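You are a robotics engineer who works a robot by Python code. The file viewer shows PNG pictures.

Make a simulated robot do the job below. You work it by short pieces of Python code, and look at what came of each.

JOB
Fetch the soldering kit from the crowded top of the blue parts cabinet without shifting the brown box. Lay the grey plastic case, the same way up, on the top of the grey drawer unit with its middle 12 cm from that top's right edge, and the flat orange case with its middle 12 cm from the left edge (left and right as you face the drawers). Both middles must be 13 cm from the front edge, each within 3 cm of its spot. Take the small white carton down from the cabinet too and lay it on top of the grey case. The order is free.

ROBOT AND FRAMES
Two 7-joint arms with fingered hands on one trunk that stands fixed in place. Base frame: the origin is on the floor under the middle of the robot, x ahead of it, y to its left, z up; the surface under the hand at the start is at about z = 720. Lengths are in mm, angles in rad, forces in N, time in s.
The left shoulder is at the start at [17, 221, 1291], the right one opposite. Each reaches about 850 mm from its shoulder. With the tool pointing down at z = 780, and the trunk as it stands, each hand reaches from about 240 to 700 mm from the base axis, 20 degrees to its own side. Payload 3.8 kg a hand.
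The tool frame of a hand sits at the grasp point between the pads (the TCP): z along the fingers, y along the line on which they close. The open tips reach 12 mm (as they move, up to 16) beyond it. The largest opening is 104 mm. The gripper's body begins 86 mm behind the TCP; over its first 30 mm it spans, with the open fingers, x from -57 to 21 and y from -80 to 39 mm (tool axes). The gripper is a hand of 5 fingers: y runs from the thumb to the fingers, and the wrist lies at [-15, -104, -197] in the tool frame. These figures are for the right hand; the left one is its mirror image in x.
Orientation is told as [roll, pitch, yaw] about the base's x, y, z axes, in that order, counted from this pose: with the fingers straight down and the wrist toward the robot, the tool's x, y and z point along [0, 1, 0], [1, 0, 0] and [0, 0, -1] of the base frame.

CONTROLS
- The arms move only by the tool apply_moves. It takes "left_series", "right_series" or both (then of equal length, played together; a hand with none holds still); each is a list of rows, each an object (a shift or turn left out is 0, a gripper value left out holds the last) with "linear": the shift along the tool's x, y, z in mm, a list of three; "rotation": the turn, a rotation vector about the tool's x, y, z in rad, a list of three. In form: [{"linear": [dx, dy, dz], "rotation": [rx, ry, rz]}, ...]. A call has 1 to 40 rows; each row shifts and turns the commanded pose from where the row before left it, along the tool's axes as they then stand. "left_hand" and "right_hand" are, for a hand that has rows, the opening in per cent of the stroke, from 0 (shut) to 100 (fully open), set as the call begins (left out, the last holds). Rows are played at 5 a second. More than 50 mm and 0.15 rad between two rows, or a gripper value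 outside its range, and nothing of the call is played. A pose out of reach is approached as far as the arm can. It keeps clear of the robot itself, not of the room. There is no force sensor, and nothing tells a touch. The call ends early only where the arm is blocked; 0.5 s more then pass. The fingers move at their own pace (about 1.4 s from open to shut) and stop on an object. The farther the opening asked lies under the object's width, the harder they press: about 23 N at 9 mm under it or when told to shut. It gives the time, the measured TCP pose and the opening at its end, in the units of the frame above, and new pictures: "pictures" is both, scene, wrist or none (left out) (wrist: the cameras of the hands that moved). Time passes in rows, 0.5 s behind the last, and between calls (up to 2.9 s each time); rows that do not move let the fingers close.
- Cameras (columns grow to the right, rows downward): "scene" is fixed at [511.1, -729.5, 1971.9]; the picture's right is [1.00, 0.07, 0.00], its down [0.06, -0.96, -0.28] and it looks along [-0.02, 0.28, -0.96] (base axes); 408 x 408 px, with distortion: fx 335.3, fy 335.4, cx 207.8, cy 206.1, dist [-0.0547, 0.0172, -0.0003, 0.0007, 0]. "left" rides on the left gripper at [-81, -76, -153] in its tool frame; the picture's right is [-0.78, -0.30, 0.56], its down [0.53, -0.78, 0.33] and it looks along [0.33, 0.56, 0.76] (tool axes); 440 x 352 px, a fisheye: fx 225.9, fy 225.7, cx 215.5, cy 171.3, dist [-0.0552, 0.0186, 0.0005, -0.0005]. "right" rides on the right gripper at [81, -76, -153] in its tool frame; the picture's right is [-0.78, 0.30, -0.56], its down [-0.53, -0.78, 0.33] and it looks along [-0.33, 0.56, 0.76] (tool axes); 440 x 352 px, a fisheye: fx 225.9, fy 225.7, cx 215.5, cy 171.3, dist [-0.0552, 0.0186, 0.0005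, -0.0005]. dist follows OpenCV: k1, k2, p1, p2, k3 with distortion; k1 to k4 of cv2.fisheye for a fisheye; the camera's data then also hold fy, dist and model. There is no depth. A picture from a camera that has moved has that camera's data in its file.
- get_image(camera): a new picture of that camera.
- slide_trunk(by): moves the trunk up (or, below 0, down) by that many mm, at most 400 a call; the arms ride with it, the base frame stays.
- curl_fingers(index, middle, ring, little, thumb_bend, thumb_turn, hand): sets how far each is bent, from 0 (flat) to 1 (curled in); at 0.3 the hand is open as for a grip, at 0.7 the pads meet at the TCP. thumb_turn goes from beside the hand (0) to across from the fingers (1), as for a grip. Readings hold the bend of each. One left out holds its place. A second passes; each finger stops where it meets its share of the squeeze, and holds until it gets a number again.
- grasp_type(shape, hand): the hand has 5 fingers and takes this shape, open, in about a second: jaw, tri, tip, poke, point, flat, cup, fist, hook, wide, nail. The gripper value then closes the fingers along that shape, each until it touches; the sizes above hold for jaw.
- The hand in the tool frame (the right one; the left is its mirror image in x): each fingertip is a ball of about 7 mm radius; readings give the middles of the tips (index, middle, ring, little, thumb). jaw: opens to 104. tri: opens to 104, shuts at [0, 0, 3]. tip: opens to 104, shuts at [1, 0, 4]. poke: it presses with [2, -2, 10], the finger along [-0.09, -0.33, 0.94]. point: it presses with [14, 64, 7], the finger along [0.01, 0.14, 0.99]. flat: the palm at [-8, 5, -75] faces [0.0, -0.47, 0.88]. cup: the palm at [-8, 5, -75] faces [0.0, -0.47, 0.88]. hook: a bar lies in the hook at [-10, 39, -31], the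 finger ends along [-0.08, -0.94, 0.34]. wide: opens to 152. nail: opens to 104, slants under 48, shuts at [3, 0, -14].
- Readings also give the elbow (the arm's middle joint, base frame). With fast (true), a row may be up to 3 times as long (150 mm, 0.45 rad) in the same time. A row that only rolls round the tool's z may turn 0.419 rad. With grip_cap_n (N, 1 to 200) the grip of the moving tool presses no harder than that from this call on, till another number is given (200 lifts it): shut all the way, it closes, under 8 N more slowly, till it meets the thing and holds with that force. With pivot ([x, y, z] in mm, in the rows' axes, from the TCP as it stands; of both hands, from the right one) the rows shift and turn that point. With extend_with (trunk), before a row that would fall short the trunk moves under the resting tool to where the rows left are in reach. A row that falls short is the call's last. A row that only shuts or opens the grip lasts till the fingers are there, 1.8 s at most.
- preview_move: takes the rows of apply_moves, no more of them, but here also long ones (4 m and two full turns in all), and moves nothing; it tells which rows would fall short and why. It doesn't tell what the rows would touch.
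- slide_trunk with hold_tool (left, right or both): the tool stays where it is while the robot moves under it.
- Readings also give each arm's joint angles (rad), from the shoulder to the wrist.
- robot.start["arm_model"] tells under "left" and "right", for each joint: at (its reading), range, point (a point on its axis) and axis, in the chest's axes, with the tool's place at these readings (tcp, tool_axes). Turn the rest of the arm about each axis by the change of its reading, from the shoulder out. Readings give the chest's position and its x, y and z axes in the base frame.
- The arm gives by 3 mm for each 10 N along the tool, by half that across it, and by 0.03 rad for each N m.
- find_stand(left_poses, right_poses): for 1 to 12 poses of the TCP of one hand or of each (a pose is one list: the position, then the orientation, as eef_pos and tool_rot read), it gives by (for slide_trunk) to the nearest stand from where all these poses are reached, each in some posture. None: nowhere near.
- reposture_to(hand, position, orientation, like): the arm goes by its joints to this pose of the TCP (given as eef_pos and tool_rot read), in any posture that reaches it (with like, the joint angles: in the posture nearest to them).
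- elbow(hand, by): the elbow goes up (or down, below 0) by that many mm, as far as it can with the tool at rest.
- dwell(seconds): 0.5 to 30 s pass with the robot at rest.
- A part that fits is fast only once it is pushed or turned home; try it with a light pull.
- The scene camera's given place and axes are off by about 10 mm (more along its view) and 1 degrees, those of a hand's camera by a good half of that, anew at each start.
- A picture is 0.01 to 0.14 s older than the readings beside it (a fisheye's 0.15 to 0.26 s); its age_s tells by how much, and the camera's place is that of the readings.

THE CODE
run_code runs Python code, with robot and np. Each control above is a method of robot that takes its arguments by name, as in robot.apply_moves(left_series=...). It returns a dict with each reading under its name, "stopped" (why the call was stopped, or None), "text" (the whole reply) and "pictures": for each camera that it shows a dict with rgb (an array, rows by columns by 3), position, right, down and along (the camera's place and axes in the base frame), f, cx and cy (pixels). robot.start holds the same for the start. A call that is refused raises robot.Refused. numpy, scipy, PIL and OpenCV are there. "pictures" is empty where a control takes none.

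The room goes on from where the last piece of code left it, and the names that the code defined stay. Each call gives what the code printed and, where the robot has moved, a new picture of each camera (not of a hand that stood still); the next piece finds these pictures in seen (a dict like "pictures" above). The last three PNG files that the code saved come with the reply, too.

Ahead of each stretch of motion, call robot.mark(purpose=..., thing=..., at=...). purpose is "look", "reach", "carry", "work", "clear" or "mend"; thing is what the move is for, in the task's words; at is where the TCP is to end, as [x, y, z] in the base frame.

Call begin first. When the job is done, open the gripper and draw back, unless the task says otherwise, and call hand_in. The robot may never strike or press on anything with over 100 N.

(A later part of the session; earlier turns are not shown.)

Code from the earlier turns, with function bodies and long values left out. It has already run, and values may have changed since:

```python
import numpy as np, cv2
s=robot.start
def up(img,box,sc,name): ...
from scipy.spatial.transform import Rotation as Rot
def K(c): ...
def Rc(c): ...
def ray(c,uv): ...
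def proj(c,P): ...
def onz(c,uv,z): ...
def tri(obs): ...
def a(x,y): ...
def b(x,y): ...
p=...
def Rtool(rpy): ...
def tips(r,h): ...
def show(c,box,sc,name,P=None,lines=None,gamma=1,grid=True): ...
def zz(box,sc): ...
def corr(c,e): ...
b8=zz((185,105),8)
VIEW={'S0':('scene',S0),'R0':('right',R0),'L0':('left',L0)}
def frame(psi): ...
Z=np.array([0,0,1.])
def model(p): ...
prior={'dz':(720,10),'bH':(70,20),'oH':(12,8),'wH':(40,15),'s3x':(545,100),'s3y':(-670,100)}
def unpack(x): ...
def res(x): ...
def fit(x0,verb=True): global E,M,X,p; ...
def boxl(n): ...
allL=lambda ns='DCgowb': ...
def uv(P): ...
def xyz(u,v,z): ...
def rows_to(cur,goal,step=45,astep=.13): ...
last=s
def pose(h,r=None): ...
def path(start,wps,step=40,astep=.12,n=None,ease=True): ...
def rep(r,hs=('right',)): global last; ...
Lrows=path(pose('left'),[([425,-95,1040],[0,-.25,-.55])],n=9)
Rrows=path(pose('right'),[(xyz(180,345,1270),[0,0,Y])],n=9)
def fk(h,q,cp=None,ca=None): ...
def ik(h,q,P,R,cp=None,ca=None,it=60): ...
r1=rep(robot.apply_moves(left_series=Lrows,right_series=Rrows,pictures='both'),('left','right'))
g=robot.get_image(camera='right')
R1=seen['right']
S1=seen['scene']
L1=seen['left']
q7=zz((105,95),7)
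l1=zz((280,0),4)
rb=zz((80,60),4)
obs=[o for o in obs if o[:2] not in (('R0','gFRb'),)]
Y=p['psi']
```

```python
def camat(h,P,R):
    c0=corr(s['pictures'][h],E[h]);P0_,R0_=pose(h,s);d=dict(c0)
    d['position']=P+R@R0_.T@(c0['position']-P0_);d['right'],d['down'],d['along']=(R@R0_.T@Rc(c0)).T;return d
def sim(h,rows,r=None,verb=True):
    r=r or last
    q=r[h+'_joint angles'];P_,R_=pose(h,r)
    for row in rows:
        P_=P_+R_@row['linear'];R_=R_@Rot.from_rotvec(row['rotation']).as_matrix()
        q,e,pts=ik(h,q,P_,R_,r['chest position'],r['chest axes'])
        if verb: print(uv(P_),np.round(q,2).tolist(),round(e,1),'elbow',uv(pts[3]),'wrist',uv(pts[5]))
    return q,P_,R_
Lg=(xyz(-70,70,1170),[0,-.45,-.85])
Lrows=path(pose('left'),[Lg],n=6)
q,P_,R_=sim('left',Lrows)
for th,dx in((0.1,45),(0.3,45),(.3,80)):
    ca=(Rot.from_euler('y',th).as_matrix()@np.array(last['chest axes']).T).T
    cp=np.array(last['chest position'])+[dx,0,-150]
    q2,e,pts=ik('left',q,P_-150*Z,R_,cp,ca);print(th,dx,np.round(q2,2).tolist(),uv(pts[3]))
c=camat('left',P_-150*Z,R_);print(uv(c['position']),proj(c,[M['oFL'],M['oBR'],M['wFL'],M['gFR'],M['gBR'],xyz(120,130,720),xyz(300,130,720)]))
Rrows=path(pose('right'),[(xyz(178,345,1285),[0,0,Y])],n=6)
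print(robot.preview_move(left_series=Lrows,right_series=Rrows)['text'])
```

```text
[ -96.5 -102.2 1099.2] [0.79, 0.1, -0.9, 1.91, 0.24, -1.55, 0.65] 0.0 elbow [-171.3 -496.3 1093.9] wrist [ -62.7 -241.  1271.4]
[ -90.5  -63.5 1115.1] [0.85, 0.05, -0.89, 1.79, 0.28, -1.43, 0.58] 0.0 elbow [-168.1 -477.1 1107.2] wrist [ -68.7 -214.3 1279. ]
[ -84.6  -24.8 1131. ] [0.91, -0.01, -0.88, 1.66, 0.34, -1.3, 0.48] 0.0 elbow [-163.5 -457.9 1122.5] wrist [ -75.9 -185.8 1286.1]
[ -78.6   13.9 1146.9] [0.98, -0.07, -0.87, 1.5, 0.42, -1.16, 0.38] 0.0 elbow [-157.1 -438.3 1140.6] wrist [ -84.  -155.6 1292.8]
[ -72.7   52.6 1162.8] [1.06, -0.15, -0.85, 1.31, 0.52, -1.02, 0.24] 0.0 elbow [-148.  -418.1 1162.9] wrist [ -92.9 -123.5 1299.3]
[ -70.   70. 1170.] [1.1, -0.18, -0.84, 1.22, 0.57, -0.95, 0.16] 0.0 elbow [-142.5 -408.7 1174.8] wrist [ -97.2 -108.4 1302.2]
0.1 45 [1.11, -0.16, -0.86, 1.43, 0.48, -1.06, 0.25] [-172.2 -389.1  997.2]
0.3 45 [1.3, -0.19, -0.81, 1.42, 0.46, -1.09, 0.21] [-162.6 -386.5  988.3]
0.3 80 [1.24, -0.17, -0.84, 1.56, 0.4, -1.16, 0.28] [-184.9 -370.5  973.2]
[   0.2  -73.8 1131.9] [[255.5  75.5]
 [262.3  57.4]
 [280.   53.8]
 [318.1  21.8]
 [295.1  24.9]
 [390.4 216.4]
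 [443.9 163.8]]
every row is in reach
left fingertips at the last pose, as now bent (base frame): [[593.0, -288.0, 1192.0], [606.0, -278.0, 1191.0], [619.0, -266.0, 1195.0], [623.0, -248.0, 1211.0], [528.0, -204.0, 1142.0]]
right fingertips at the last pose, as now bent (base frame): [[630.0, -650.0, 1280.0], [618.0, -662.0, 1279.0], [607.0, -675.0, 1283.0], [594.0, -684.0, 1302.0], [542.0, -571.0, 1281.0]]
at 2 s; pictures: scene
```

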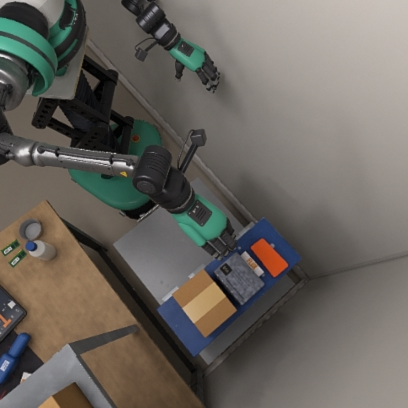

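```python
robot.mark(purpose='mend',thing='left elbow off the wall',at=last['left_eef_pos'])
r2=rep(robot.elbow(hand='left',by=-40),('left','right'))
print(r2['text'])
```

```text
t 2.9 stopped None
left uv [-100.1 -122.9 1089.3] [445.4, -86.0, 1089.3] [-0.007, -0.167, -0.373] w 103.4 elbow uv [ -93.9 -501.  1049.2] q [0.525, -0.089, -0.717, 1.972, -0.031, -1.646, 0.401] 
 bend [0.3, 0.3, 0.3, 0.3, 0.3, 0.97] [[-6.0, 58.3, 3.0], [10.5, 58.4, 4.5], [28.4, 60.3, -0.6], [43.5, 57.2, -18.8], [-0.3, -59.1, 1.8]]
right uv [ 189.3  269.4 1265. ] [519.8, -567.8, 1265.0] [0.003, 0.013, -0.528] w 103.7 elbow uv [ 414.9  -95.3 1421.9] q [-0.374, 2.089, 0.379, 1.25, 1.763, -1.08, 0.487] 
 bend [0.3, 0.3, 0.3, 0.3, 0.3, 0.97] [[6.7, 59.2, 3.0], [-10.8, 58.5, 3.8], [-26.9, 59.9, 0.1], [-43.7, 57.8, -19.2], [0.4, -59.1, 1.4]]
t: 2.9
left_eef_pos: [445.4, -86.0, 1089.3]
left_tool_rot: [-0.007, -0.167, -0.373]
left_gripper_width: 103.4
left_shape: jaw
left_bend: [0.3, 0.3, 0.3, 0.3, 0.3, 0.97]
left_fingertips: [[-6.0, 58.3, 3.0], [10.5, 58.4, 4.5], [28.4, 60.3, -0.6], [43.5, 57.2, -18.8], [-0.3, -59.1, 1.8]]
left_joint angles: [0.525, -0.089, -0.717, 1.972, -0.031, -1.646, 0.401]
left_elbow: [172.8, 176.1, 1049.2]
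right_eef_pos: [519.8, -567.8, 1265.0]
right_tool_rot: [0.003, 0.013, -0.528]
right_gripper_width: 103.7
right_shape: jaw
right_bend: [0.3, 0.3, 0.3, 0.3, 0.3, 0.97]
right_fingertips: [[6.7, 59.2, 3.0], [-10.8, 58.5, 3.8], [-26.9, 59.9, 0.1], [-43.7, 57.8, -19.2], [0.4, -59.1, 1.4]]
right_joint angles: [-0.374, 2.089, 0.379, 1.25, 1.763, -1.08, 0.487]
right_elbow: [102.1, -470.8, 1421.9]
trunk travel left (down, up): [-362.0, 94.0]
chest position: [-23.0, -0.7, 1291.5]
chest axes: [[0.9997, 0.0, -0.0246], [0.0, 1.0, 0.0007], [0.0246, -0.0007, 0.9997]]
at 3 s; pictures: scene
```

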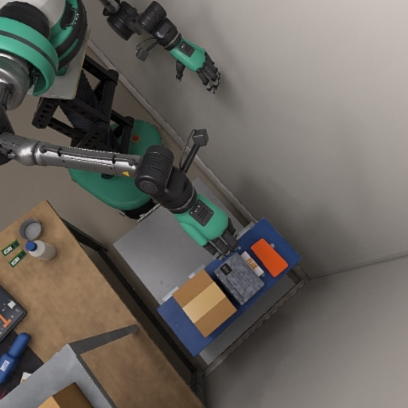

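```python
robot.mark(purpose='reach',thing='grey plastic case',at=[617,-648,1035])
r3=rep(robot.slide_trunk(by=-50),('left','right'));print(r3['chest position'],r3['chest axes'])
if r3['stopped'] is None and uv(r3['left_elbow'])[0]>-112:
    r3=rep(robot.slide_trunk(by=-70),('left','right'));print(r3['chest position'],r3['chest axes'])
```

```text
t 4.1 stopped None
left uv [ -99.9 -122.4 1039. ] [445.6, -86.5, 1039.0] [-0.008, -0.17, -0.374] w 103.4 elbow uv [ -75.8 -492.3  991.5] q [0.489, -0.154, -0.693, 2.002, -0.11, -1.66, 0.332] 
 bend [0.3, 0.3, 0.3, 0.3, 0.3, 0.97] [[-6.0, 58.3, 3.0], [10.5, 58.4, 4.5], [28.4, 60.3, -0.6], [43.5, 57.2, -18.8], [-0.3, -59.1, 1.8]]
right uv [ 189.   267.9 1216.1] [519.0, -566.5, 1216.1] [0.003, 0.011, -0.528] w 103.7 elbow uv [ 417.5  -91.9 1360.8] q [-0.325, 2.021, 0.445, 1.29, 1.674, -1.14, 0.503] 
 bend [0.3, 0.3, 0.3, 0.3, 0.3, 0.97] [[6.7, 59.2, 3.0], [-10.8, 58.5, 3.8], [-26.9, 59.9, 0.1], [-43.7, 57.8, -19.2], [0.4, -59.1, 1.4]]
[-14.7, 1.3, 1242.1] [[0.9985, 0.0, -0.0555], [0.0, 1.0, -0.0001], [0.0555, 0.0001, 0.9985]]
t 5.5 stopped None
left uv [-101.4 -121.1  969.3] [447.6, -86.3, 969.3] [-0.008, -0.172, -0.374] w 103.4 elbow uv [ -64.1 -483.8  911.8] q [0.483, -0.208, -0.695, 2.063, -0.19, -1.691, 0.278] 
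 bend [0.3, 0.3, 0.3, 0.3, 0.3, 0.97] [[-6.0, 58.3, 3.0], [10.5, 58.4, 4.5], [28.4, 60.3, -0.6], [43.5, 57.2, -18.8], [-0.3, -59.1, 1.8]]
right uv [ 189.2  268.4 1147.9] [519.2, -567.0, 1147.9] [-0.002, 0.014, -0.529] w 103.7 elbow uv [ 425.7  -79.4 1274.1] q [-0.173, 1.953, 0.443, 1.358, 1.604, -1.206, 0.515] 
 bend [0.3, 0.3, 0.3, 0.3, 0.3, 0.97] [[6.7, 59.2, 3.0], [-10.8, 58.5, 3.8], [-26.9, 59.9, 0.1], [-43.7, 57.8, -19.2], [0.4, -59.1, 1.4]]
[5.1, 0.0, 1170.2] [[0.9926, 0.0001, -0.1215], [0.0, 1.0, 0.0001], [0.1215, -0.0001, 0.9926]]
at 6 s; pictures: scene, right, left
```

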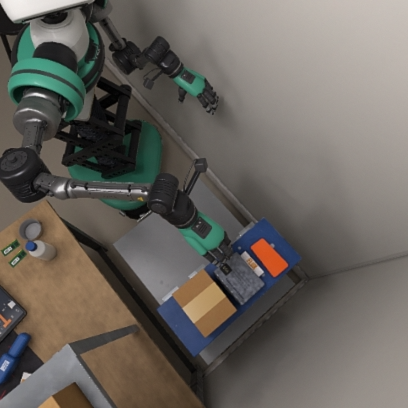

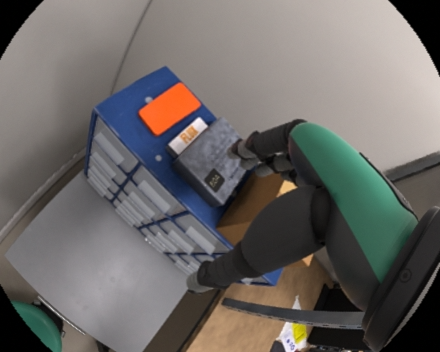

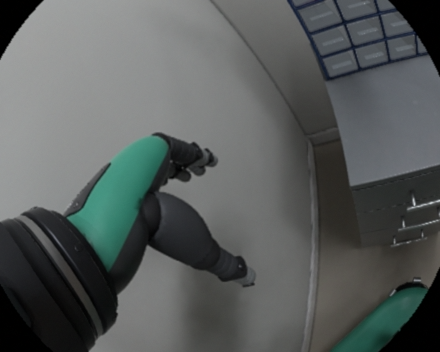

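```python
R3=seen['right'];S3=seen['scene'];L3=seen['left']
show(R3,(130,60,260,220),7,'a.png',gamma=.75)
show(corr(R3,E['right']),(130,60,260,220),7,'b.png',lines=allL('Cgowb'),gamma=.75)
show(corr(S3,E['scene']),(160,150,260,300),7,'c.png',P=tips(last,'right'),gamma=.75)
for nm,P in dict(g=xyz(178,395,1036),o=xyz(80,408,1028),o2=xyz(80,398,1028),w=xyz(130,391,1029)).items():
  for pit in (0,-.03,-.06,-.1):
    t=robot.preview_move(right_series=path(pose('right'),[(P,[0,pit,Y])]))['text'].split('\n')[0]
    print(nm,pit,t[:200])
```

```text
g 0 every row is in reach
g -0.03 every row is in reach
g -0.06 every row is in reach
g -0.1 every row is in reach
o 0 right hand would fall short: row 6, 7 (row 6: joint 1, 2 at its end (1 is at the shoulder); short by 13.0 mm and 0.017 rad; no clear posture reaches the last pose from here; it does with the tool turn
o -0.03 right hand would fall short: row 6, 7 (row 6: joint 1, 2 at its end (1 is at the shoulder); short by 7.0 mm and 0.0 rad; no clear posture reaches the last pose from here; it does with the tool turned 
o -0.06 right hand would fall short: row 7 (row 7: joint 1, 2 at its end (1 is at the shoulder); short by 16.0 mm and 0.017 rad; the last pose is in reach with the trunk moved by -50.0 mm; with extend_with th
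o -0.1 right hand would fall short: row 7 (row 7: joint 1, 2 at its end (1 is at the shoulder); short by 7.0 mm and 0.0 rad; the last pose is in reach with the trunk moved by -50.0 mm; with extend_with the r
o2 0 right hand would fall short: row 7 (row 7: joint 1, 2 at its end (1 is at the shoulder); short by 17.0 mm and 0.017 rad; the last pose is in reach with the trunk moved by -100.0 mm; with extend_with t
o2 -0.03 right hand would fall short: row 7 (row 7: joint 1, 2 at its end (1 is at the shoulder); short by 10.0 mm and 0.017 rad; the last pose is in reach with the trunk moved by -50.0 mm; with extend_with th
o2 -0.06 right hand would fall short: row 7 (row 7: joint 1, 2 at its end (1 is at the shoulder); short by 4.0 mm and 0.0 rad; another posture of the arm reaches the last pose; with extend_with the robot looks
o2 -0.1 every row is in reach
w 0 every row is in reach
w -0.03 every row is in reach
w -0.06 every row is in reach
w -0.1 every row is in reach
at 6 s; pictures: scene, a.png, b.png, c.png
```

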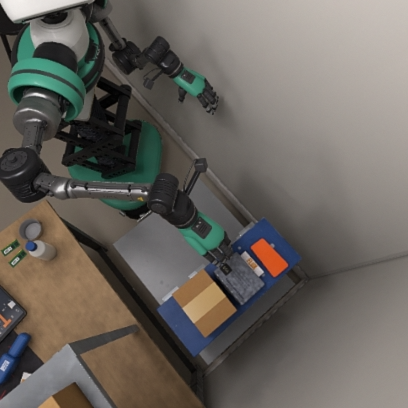

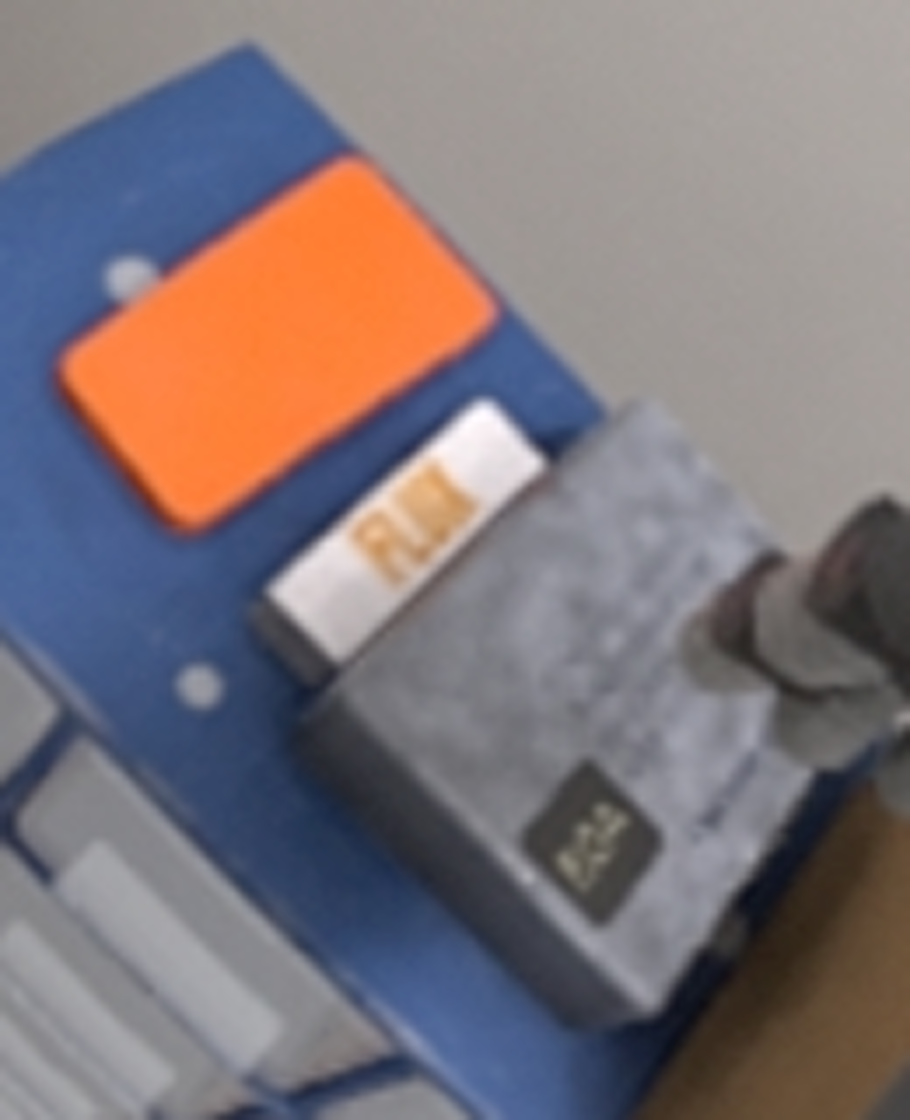

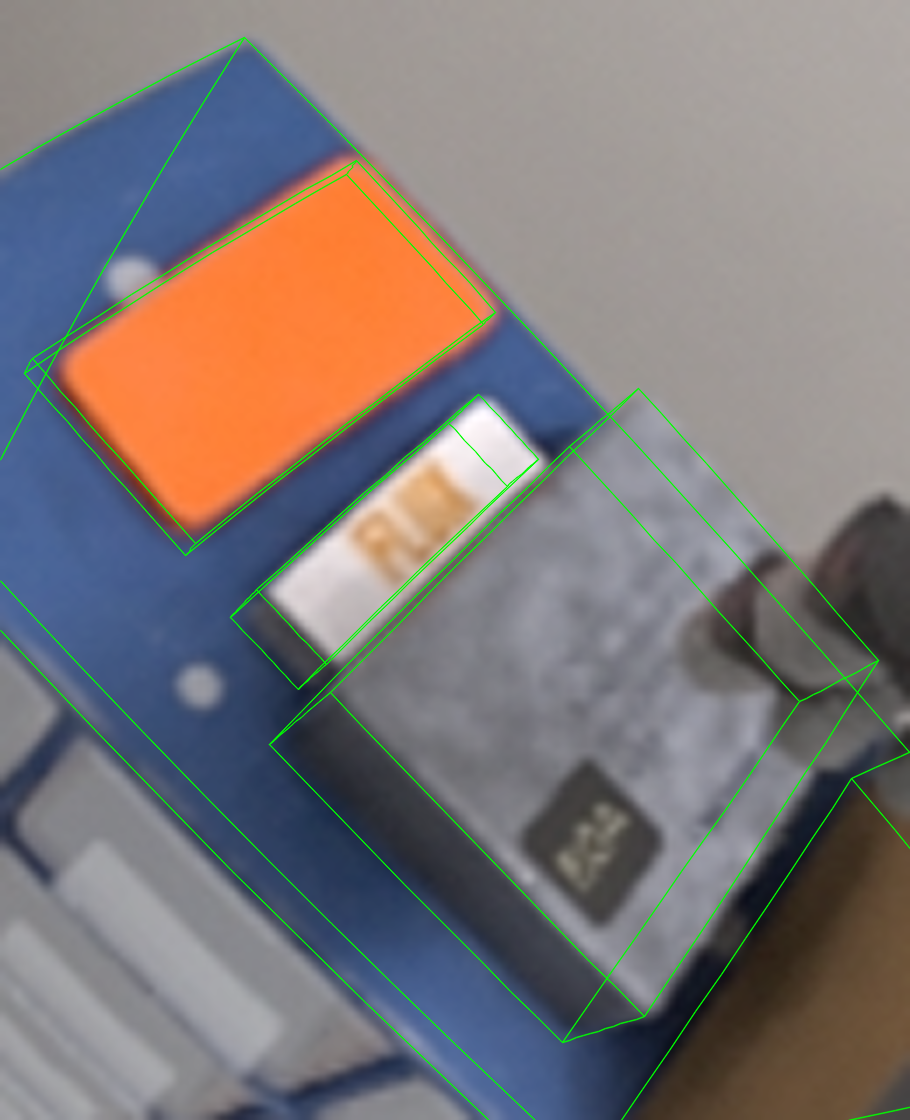

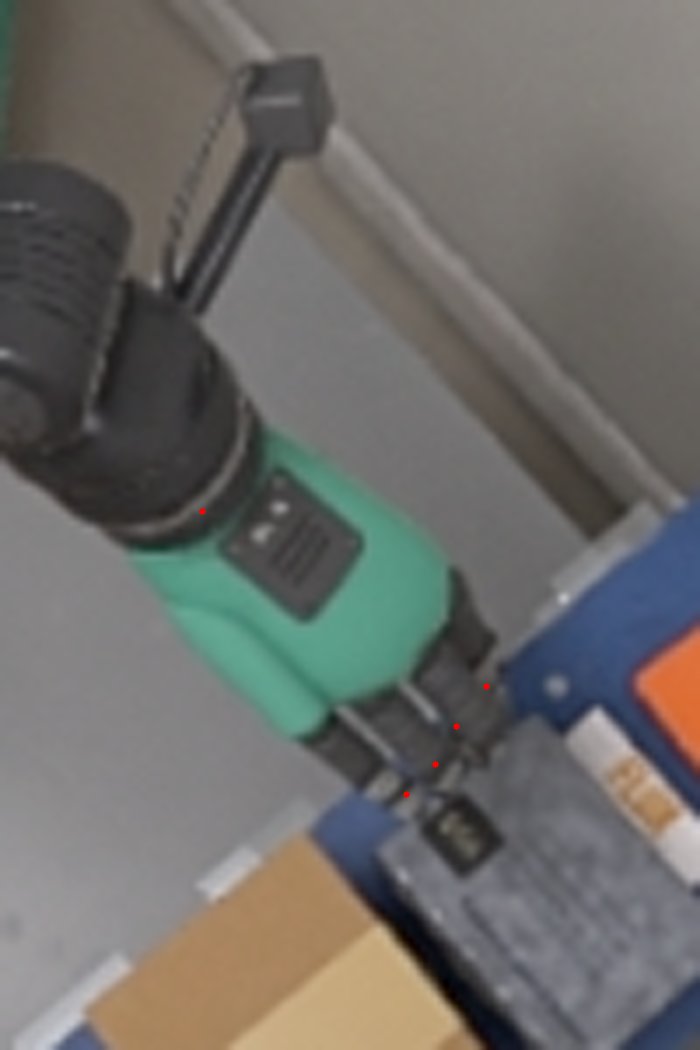

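```python
VIEW.update({'R3':('right',R3),'L3':('left',L3)})
t7=zz((130,60),7); l12=zz((285,0),12)
obs=[o for o in obs if o[:2] not in (('L1','oFLb'),('L1','oFRb'),('L0','DBL'),('R1','DFL'),('R0','gFLb'))]
obs+=[('L1','oFL',l12(352,130),.6),('L1','oFR',l12(568,66),.6),
('R3','CBL',t7(250,38),.5),('R3','s1',t7(199,686),.3),('R3','s2',t7(131,281),.4),('R3','s3',t7(727,938),.7),('R3','label',t7(593,843),.3),
('R3','oFL',t7(52,362),.6),('R3','oFR',t7(185,540),.6),('R3','oBR',t7(508,311),.6),('R3','oBL',t7(353,146),.6),
('R3','wFL',t7(264,591),.5),('R3','wFR',t7(336,667),.5),('R3','wBL',t7(486,394),.5),('R3','wBR',t7(550,462),.6),
('R3','gFL',t7(327,693),.7),('R3','gFR',t7(655,1020),.6),('R3','gBL',t7(645,390),.7),('R3','CFL',(93.3,109.3),.8)]
prior['oH']=(12,20)
fit(X)
U,V=frame(p['psi']);O=M['DFL']*[1,1,0];Y=p['psi']
for n in 'Cgowb': print(n,[uv(M[n+k]) for k in('FL','FR','BR','BL')])
show(corr(R3,E['right']),(80,60,310,300),4.5,'a.png',lines=allL('DCgowb'),gamma=.75)
show(corr(R3,E['right']),(130,60,260,220),7,'b.png',lines=allL('Cgowb'),gamma=.75)
```

```text
cost 63.44794356549649
{'psi': (-0.78, 0.005), 'dx': (461.4, 1.7), 'dy': (-244.4, 1.4), 'dz': (720.6, 2.8), 'dW': (419.2, 2.2), 'dD': (550.0, 4.2), 'cpsi': (-0.78, 0.004), 'cx': (676.0, 1.3), 'cy': (-471.1, 1.3), 'cz': (1018.8, 1.4), 'cW': (398.2, 1.9), 'cD': (158.6, 1.2), 's1x': (610.1, 0.9), 's1y': (-567.5, 1.0), 's2x': (702.6, 1.2), 's2y': (-553.2, 1.3), 's3x': (563.6, 1.3), 's3y': (-688.0, 1.4), 'spx': (426.5, 1.6), 'spy': (-504.1, 1.7), 'gx': (610.5, 0.9), 'gy': (-653.7, 1.3), 'gpsi': (-0.788, 0.006), 'gL': (115.9, 1.1), 'gW': (85.1, 0.9), 'gH': (30.6, 1.3), 'lx': (574.0, 0.8), 'ly': (-634.0, 1.2), 'ox': (692.6, 1.4), 'oy': (-587.8, 1.4), 'opsi': (-0.809, 0.013), 'oL': (107.1, 1.7), 'oW': (50.2, 1.3), 'oH': (9.3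, 1.4), 'wx': (646.1, 1.0), 'wy': (-611.3, 1.2), 'wpsi': (-0.791, 0.008), 'wL': (78.4, 0.8), 'wW': (20.1, 0.6), 'wH': (15.4, 1.5), 'bx': (521.8, 1.0), 'by': (-725.8, 1.5), 'bpsi': (-0.809, 0.008), 'bL': (130.1, 1.3), 'bW': (99.8, 1.4), 'bH': (99.1, 1.9)}
scene [5.  3.  6.6] [ 0.1  0.8 -0.8]
right [-7.3  0.2 14.1] [-1.4  0.4 -0.3]
left [-8.8 -2.3 -7.1] [0.  0.1 0. ]
out R0 DFL [-1.5 -0.1]
out R1 oFR [1.7 0. ]
out R1 oBL [1.5 1.9]
out R1 gFL [1.4 0.1]
out R1 bFLb [-1.5  0.3]
out R3 oFL [-1.8 -0.5]
out R3 oFR [2.4 0.3]
out R3 oBL [1.8 1.6]
out R3 CFL [-0.5 -1.7]
C [array([  10.2,  312. , 1018.8]), array([ 408.3,  312.1, 1018.8]), array([ 408.3,  470.7, 1018.8]), array([  10.1,  470.6, 1018.8])]
g [array([ 143. ,  336.3, 1049.4]), array([ 228.1,  335.6, 1049.4]), array([ 229. ,  451.6, 1049.4]), array([ 143.9,  452.2, 1049.4])]
o [array([  54.8,  353.1, 1028.1]), array([ 104.9,  351.7, 1028.1]), array([ 108. ,  458.7, 1028.1]), array([  57.9,  460.2, 1028.1])]
w [array([ 120.3,  350.3, 1034.2]), array([ 140.4,  350.1, 1034.2]), array([ 141.3,  428.5, 1034.2]), array([ 121.1,  428.7, 1034.2])]
b [array([ 247.9,  318. , 1117.9]), array([ 347.7,  315.1, 1117.9]), array([ 351.4,  445.2, 1117.9]), array([ 251.6,  448. , 1117.9])]
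at 6 s; pictures: a.png, b.png
```

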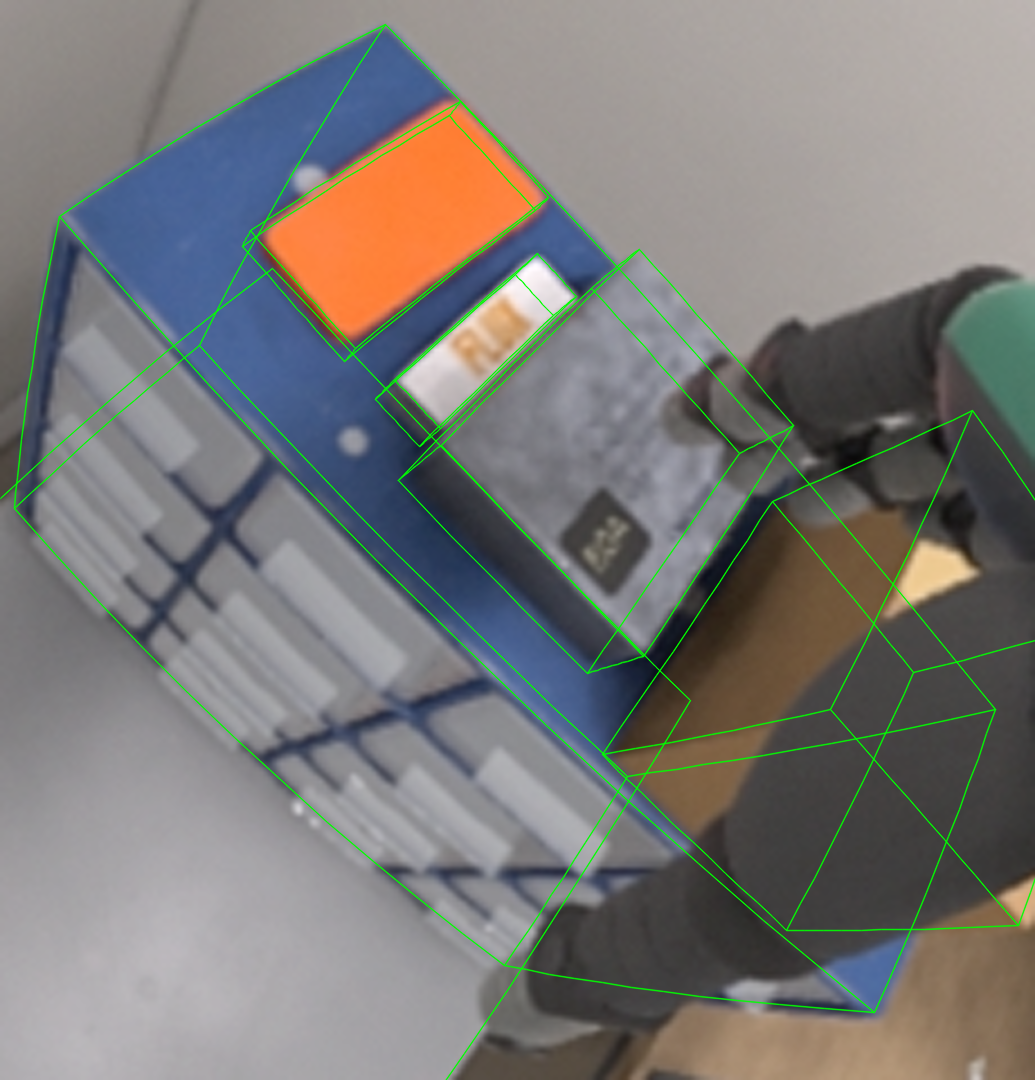

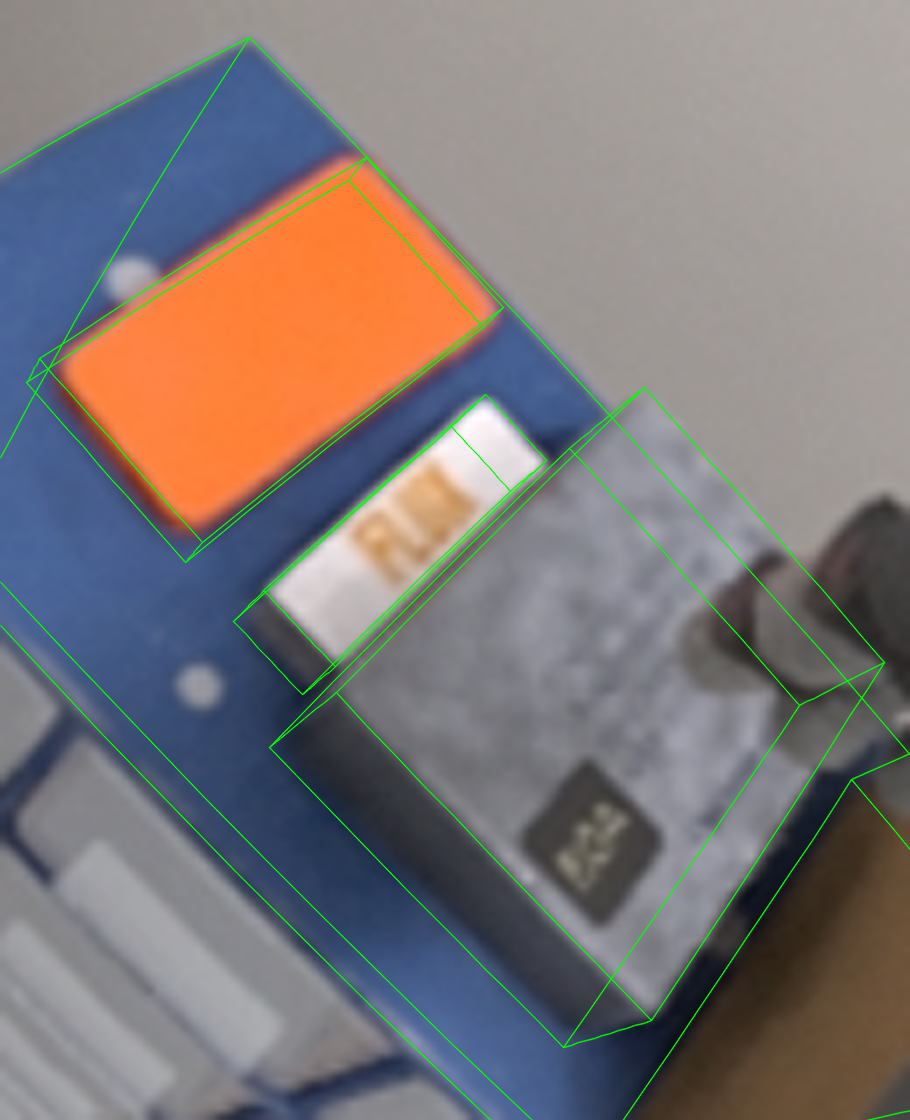

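```python
rep(robot.grasp_type(shape='wide',hand='right'))
Yg=p['gpsi']
rows=path(pose('right'),[(xyz(176,330,1132),[0,0,Yg+.08]),(xyz(177,394,1075),[0,0,Yg])],step=35)
sim('right',rows)
pv=robot.preview_move(right_series=rows);print(pv['text'])
if pv['text'].startswith('every'):
    r4=rep(robot.apply_moves(right_series=rows,right_hand=94))
    R4=robot.get_image(camera='right')['pictures']['right'];S4=robot.get_image(camera='scene')['pictures']['scene']
    show(corr(R4,E['right']),(110,50,340,320),4,'a.png',lines=allL('Cgowb'),gamma=.75,P=tips(last,'right'))
    show(R4,(110,50,340,320),4,'b.png',gamma=.75)
    show(corr(S4,E['scene']),(165,210,305,350),7,'c.png',P=tips(last,'right'),gamma=.75)
    print([uv(t) for t in tips(last,'right')])
```

```text
t 6.4 stopped None
right uv [ 188.6  269.1 1145.2] [520.0, -567.8, 1145.2] [-0.004, 0.016, -0.529] w 150.1 elbow uv [ 422.9  -80.9 1273.9] q [-0.175, 1.953, 0.443, 1.358, 1.604, -1.204, 0.515] 
 bend [0.15, 0.18, 0.16, 0.04, 0.0, 1.0] [[5.5, 82.0, -14.7], [-11.7, 80.2, -11.4], [-27.7, 79.8, -14.3], [-44.8, 75.2, -33.6], [2.3, -82.8, -14.8]]
[ 184.1  286.1 1143.9] [-0.27, 2.02, 0.46, 1.27, 1.65, -1.16, 0.53] 0.0 elbow [ 404.7  -76.5 1283.5] wrist [ 219.   189.  1342.3]
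[ 178.   314.9 1137.2] [-0.43, 2.12, 0.49, 1.12, 1.71, -1.11, 0.56] 0.0 elbow [ 373.4  -65.9 1291.5] wrist [ 205.1  213.8 1334.8]
[ 175.2  340.4 1127.3] [-0.57, 2.19, 0.53, 0.96, 1.77, -1.07, 0.56] 0.0 elbow [ 344.2  -55.1 1289. ] wrist [ 196.5  237.  1324.5]
[ 174.3  363.9 1110.4] [-0.73, 2.25, 0.57, 0.78, 1.85, -1.04, 0.5] 0.0 elbow [ 315.9  -43.8 1276.4] wrist [ 192.7  260.  1307.6]
[ 175.5  385.3 1087.1] [-0.91, 2.31, 0.63, 0.58, 1.94, -1.01, 0.43] 0.0 elbow [ 285.9  -33.  1254.1] wrist [ 191.1  280.9 1284.3]
[ 177.  394. 1075.] [-1.0, 2.35, 0.67, 0.45, 1.99, -1.01, 0.38] 0.0 elbow [ 269.7  -28.7 1239.3] wrist [ 191.2  289.5 1272.2]
every row is in reach
right fingertips at the last pose, as now bent (base frame): [[678.0, -701.0, 1090.0], [665.0, -711.0, 1087.0], [653.0, -723.0, 1090.0], [637.0, -732.0, 1110.0], [559.0, -586.0, 1089.0]]
t 8.1 stopped None
right uv [ 177.   393.7 1073.9] [616.7, -647.2, 1073.9] [0.003, -0.002, -0.788] w 142.7 elbow uv [ 277.8  -29.7 1243.4] q [-0.967, 2.327, 0.653, 0.517, 1.958, -0.997, 0.417] 
 bend [0.18, 0.19, 0.17, 0.06, 0.0, 1.0] [[5.9, 78.3, -9.8], [-11.0, 78.3, -9.5], [-27.7, 78.4, -13.7], [-43.8, 73.7, -31.5], [0.3, -78.8, -10.0]]
[array([ 171.7,  472.1, 1083.9]), array([ 188.6,  471.9, 1083.5]), array([ 205.3,  471.9, 1087.7]), array([ 221.5,  467. , 1105.4]), array([ 176.1,  314.9, 1083.7])]
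at 8 s; pictures: scene, right, a.png, b.png, c.png
```

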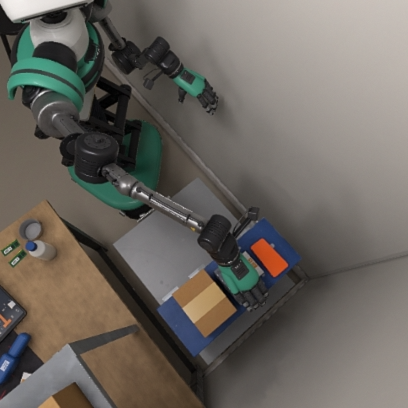

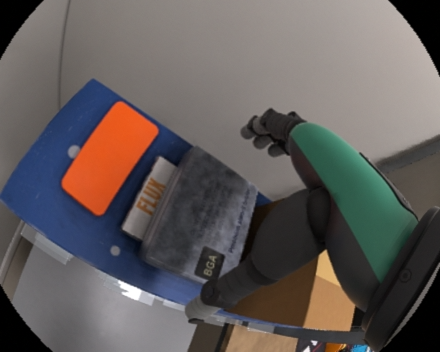

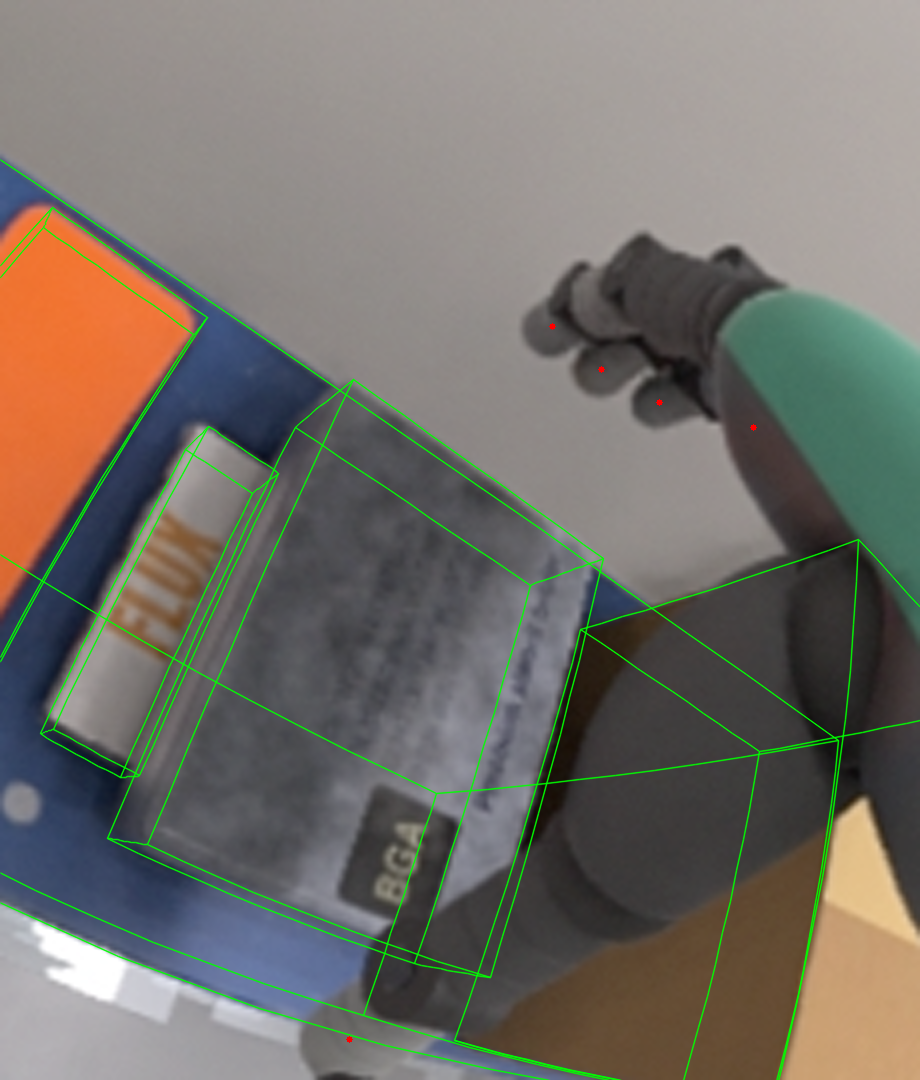

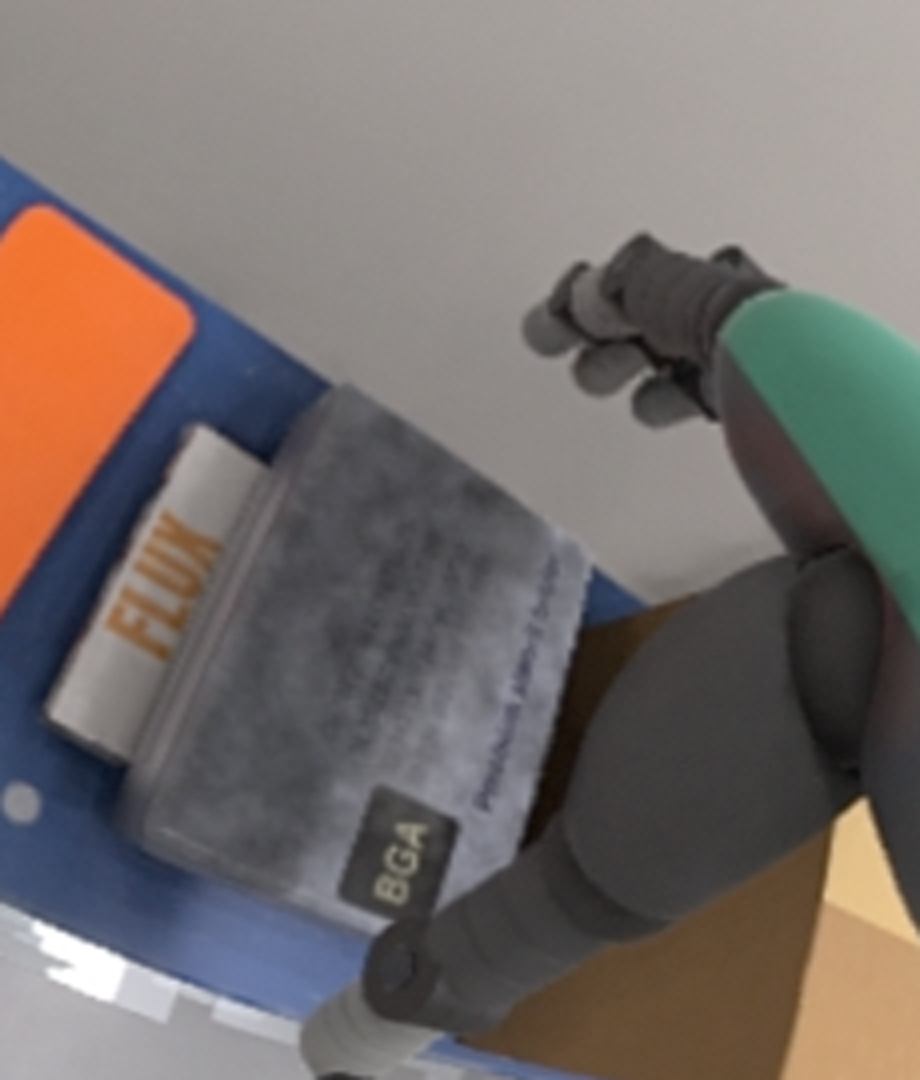

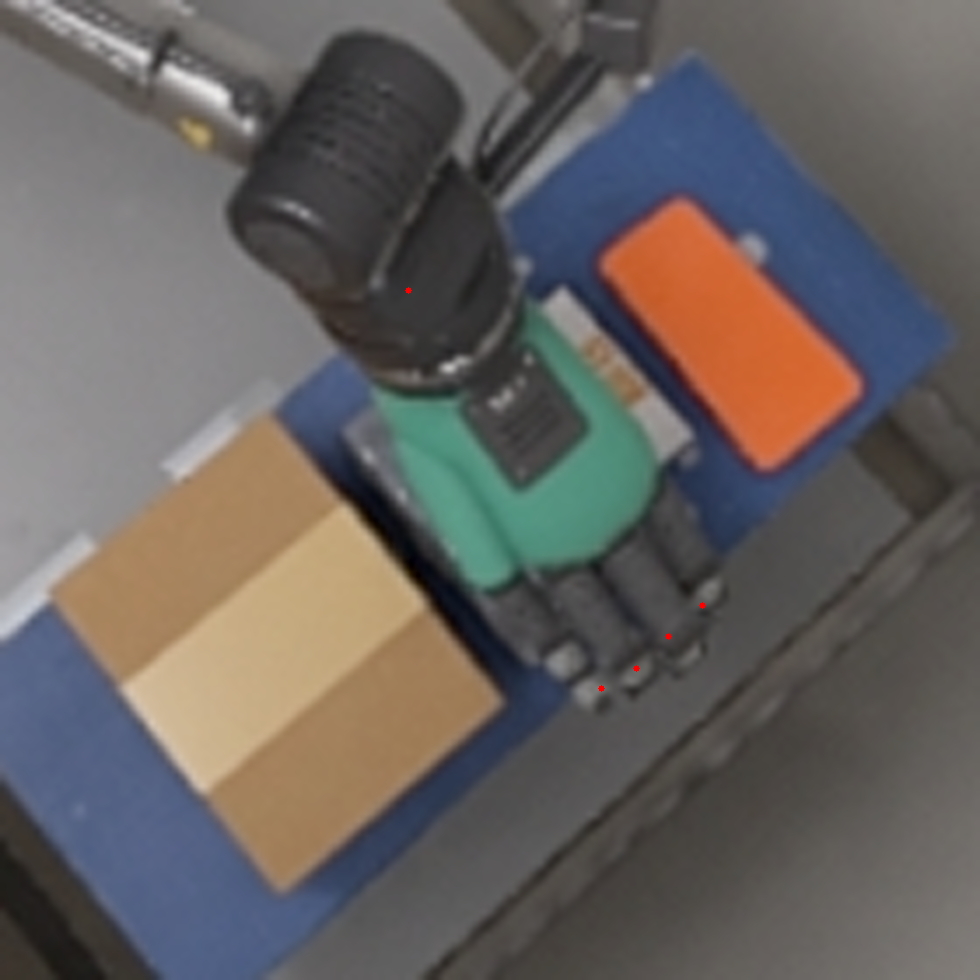

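```python
ZR=[{'linear':[0,0,0],'rotation':[0,0,0]}]
rows=path(pose('right'),[(xyz(179,394,1032),[0,0,Yg])],step=16)
r=rep(robot.apply_moves(right_series=rows))
if r['stopped'] is None:
    r5=rep(robot.apply_moves(right_series=ZR,right_hand=55))
    R5=robot.get_image(camera='right')['pictures']['right'];S5=robot.get_image(camera='scene')['pictures']['scene']
    show(R5,(0,50,340,352),3,'a.png',gamma=.75)
    show(corr(S5,E['scene']),(165,210,305,350),7,'c.png',P=tips(last,'right'),gamma=.75)
    print([uv(t) for t in tips(last,'right')])
```

```text
t 9.4 stopped None
right uv [ 179.2  392.7 1032.7] [614.4, -648.0, 1032.7] [0.001, -0.004, -0.788] w 142.7 elbow uv [ 288.2  -28.7 1232.3] q [-0.995, 2.285, 0.634, 0.607, 1.929, -0.909, 0.483] 
 bend [0.18, 0.19, 0.17, 0.06, 0.0, 1.0] [[5.9, 78.3, -9.8], [-11.0, 78.3, -9.5], [-27.7, 78.4, -13.7], [-43.8, 73.7, -31.5], [0.3, -78.8, -10.0]]
t 10.5 stopped None
right uv [ 177.6  393.8 1034.2] [616.3, -647.7, 1034.2] [0.0, -0.009, -0.789] w 120.6 elbow uv [ 288.2  -28.7 1232.3] q [-0.993, 2.285, 0.632, 0.609, 1.925, -0.906, 0.485] 
 bend [0.28, 0.28, 0.3, 0.29, 0.0, 1.0] [[5.9, 64.6, 0.5], [-11.3, 63.6, 1.1], [-28.1, 60.0, -0.2], [-42.7, 59.1, -20.3], [1.0, -71.3, -4.4]]
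[array([ 172.3,  458.4, 1034.3]), array([ 189.5,  457.3, 1033.7]), array([ 206.3,  453.5, 1034.9]), array([ 220.8,  452.3, 1055. ]), array([ 176. ,  322.5, 1038. ])]
at 10 s; pictures: scene, right, a.png, c.png
```

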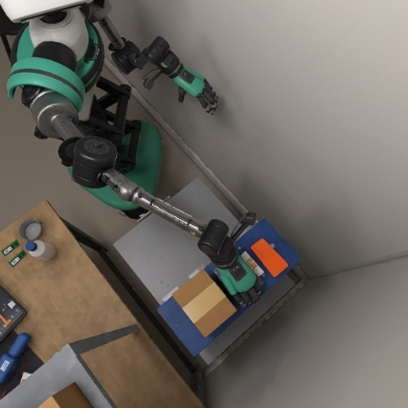

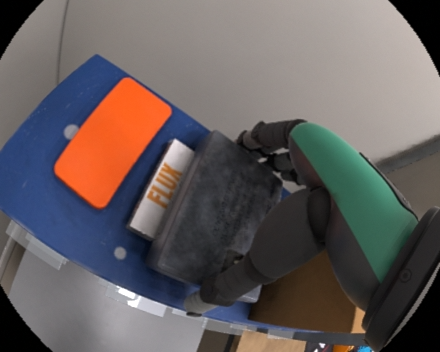

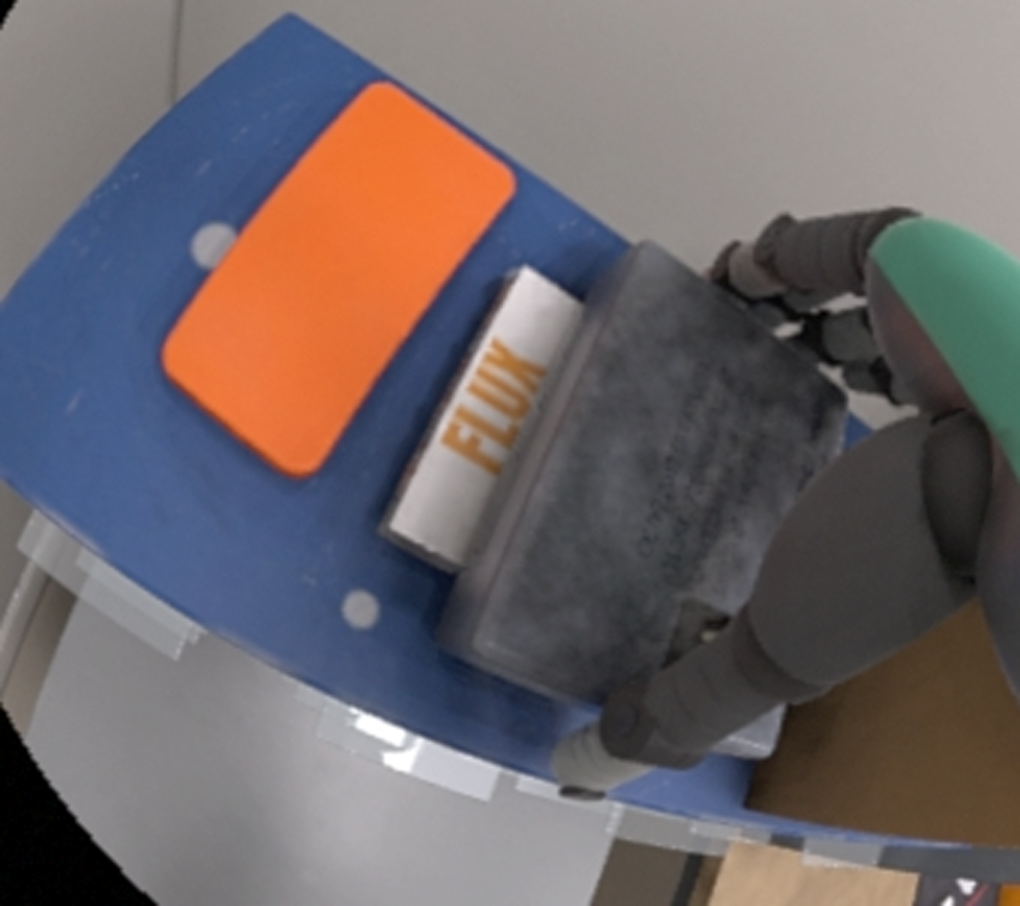

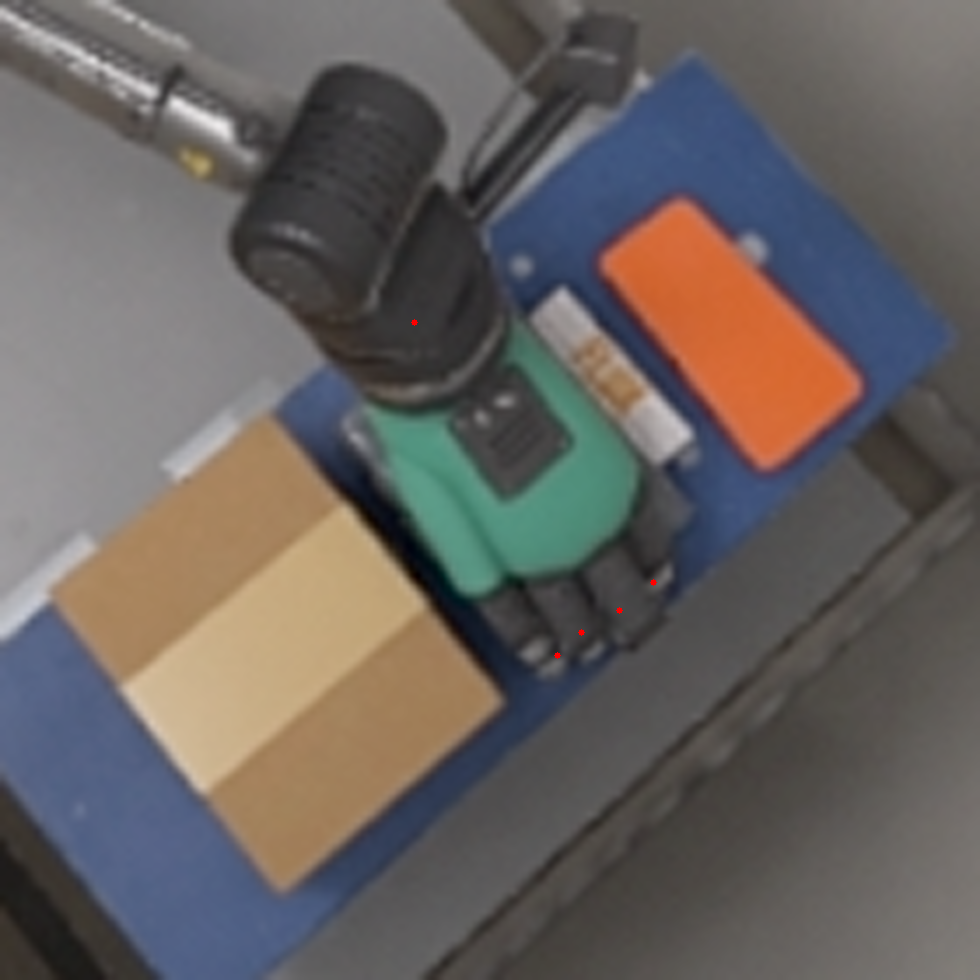

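```python
GP=xyz(300,130,735)
robot.mark(purpose='carry',thing='grey plastic case',at=list(map(float,xyz(292,130,735))))
rows=path(pose('right'),[(xyz(178,392,1066),[0,-.009,Yg])],step=12)
r6=rep(robot.apply_moves(right_series=rows))
R6=robot.get_image(camera='right')['pictures']['right'];S6=robot.get_image(camera='scene')['pictures']['scene']
show(R6,(0,50,340,352),3,'a.png',gamma=.75)
show(corr(S6,E['scene']),(165,210,305,350),7,'c.png',P=tips(last,'right'),gamma=.75)
```

```text
t 11.8 stopped None
right uv [ 178.   392.4 1064.9] [615.0, -647.0, 1064.9] [0.003, -0.003, -0.789] w 114.2 elbow uv [ 281.7  -29.9 1240.5] q [-0.965, 2.311, 0.651, 0.552, 1.939, -0.977, 0.44] 
 bend [0.29, 0.3, 0.31, 0.33, 0.03, 0.96] [[6.2, 62.1, 0.8], [-11.2, 58.9, 3.7], [-28.2, 58.6, 0.2], [-43.6, 53.7, -18.5], [1.6, -68.0, -2.9]]
at 12 s; pictures: scene, right, a.png, c.png
```

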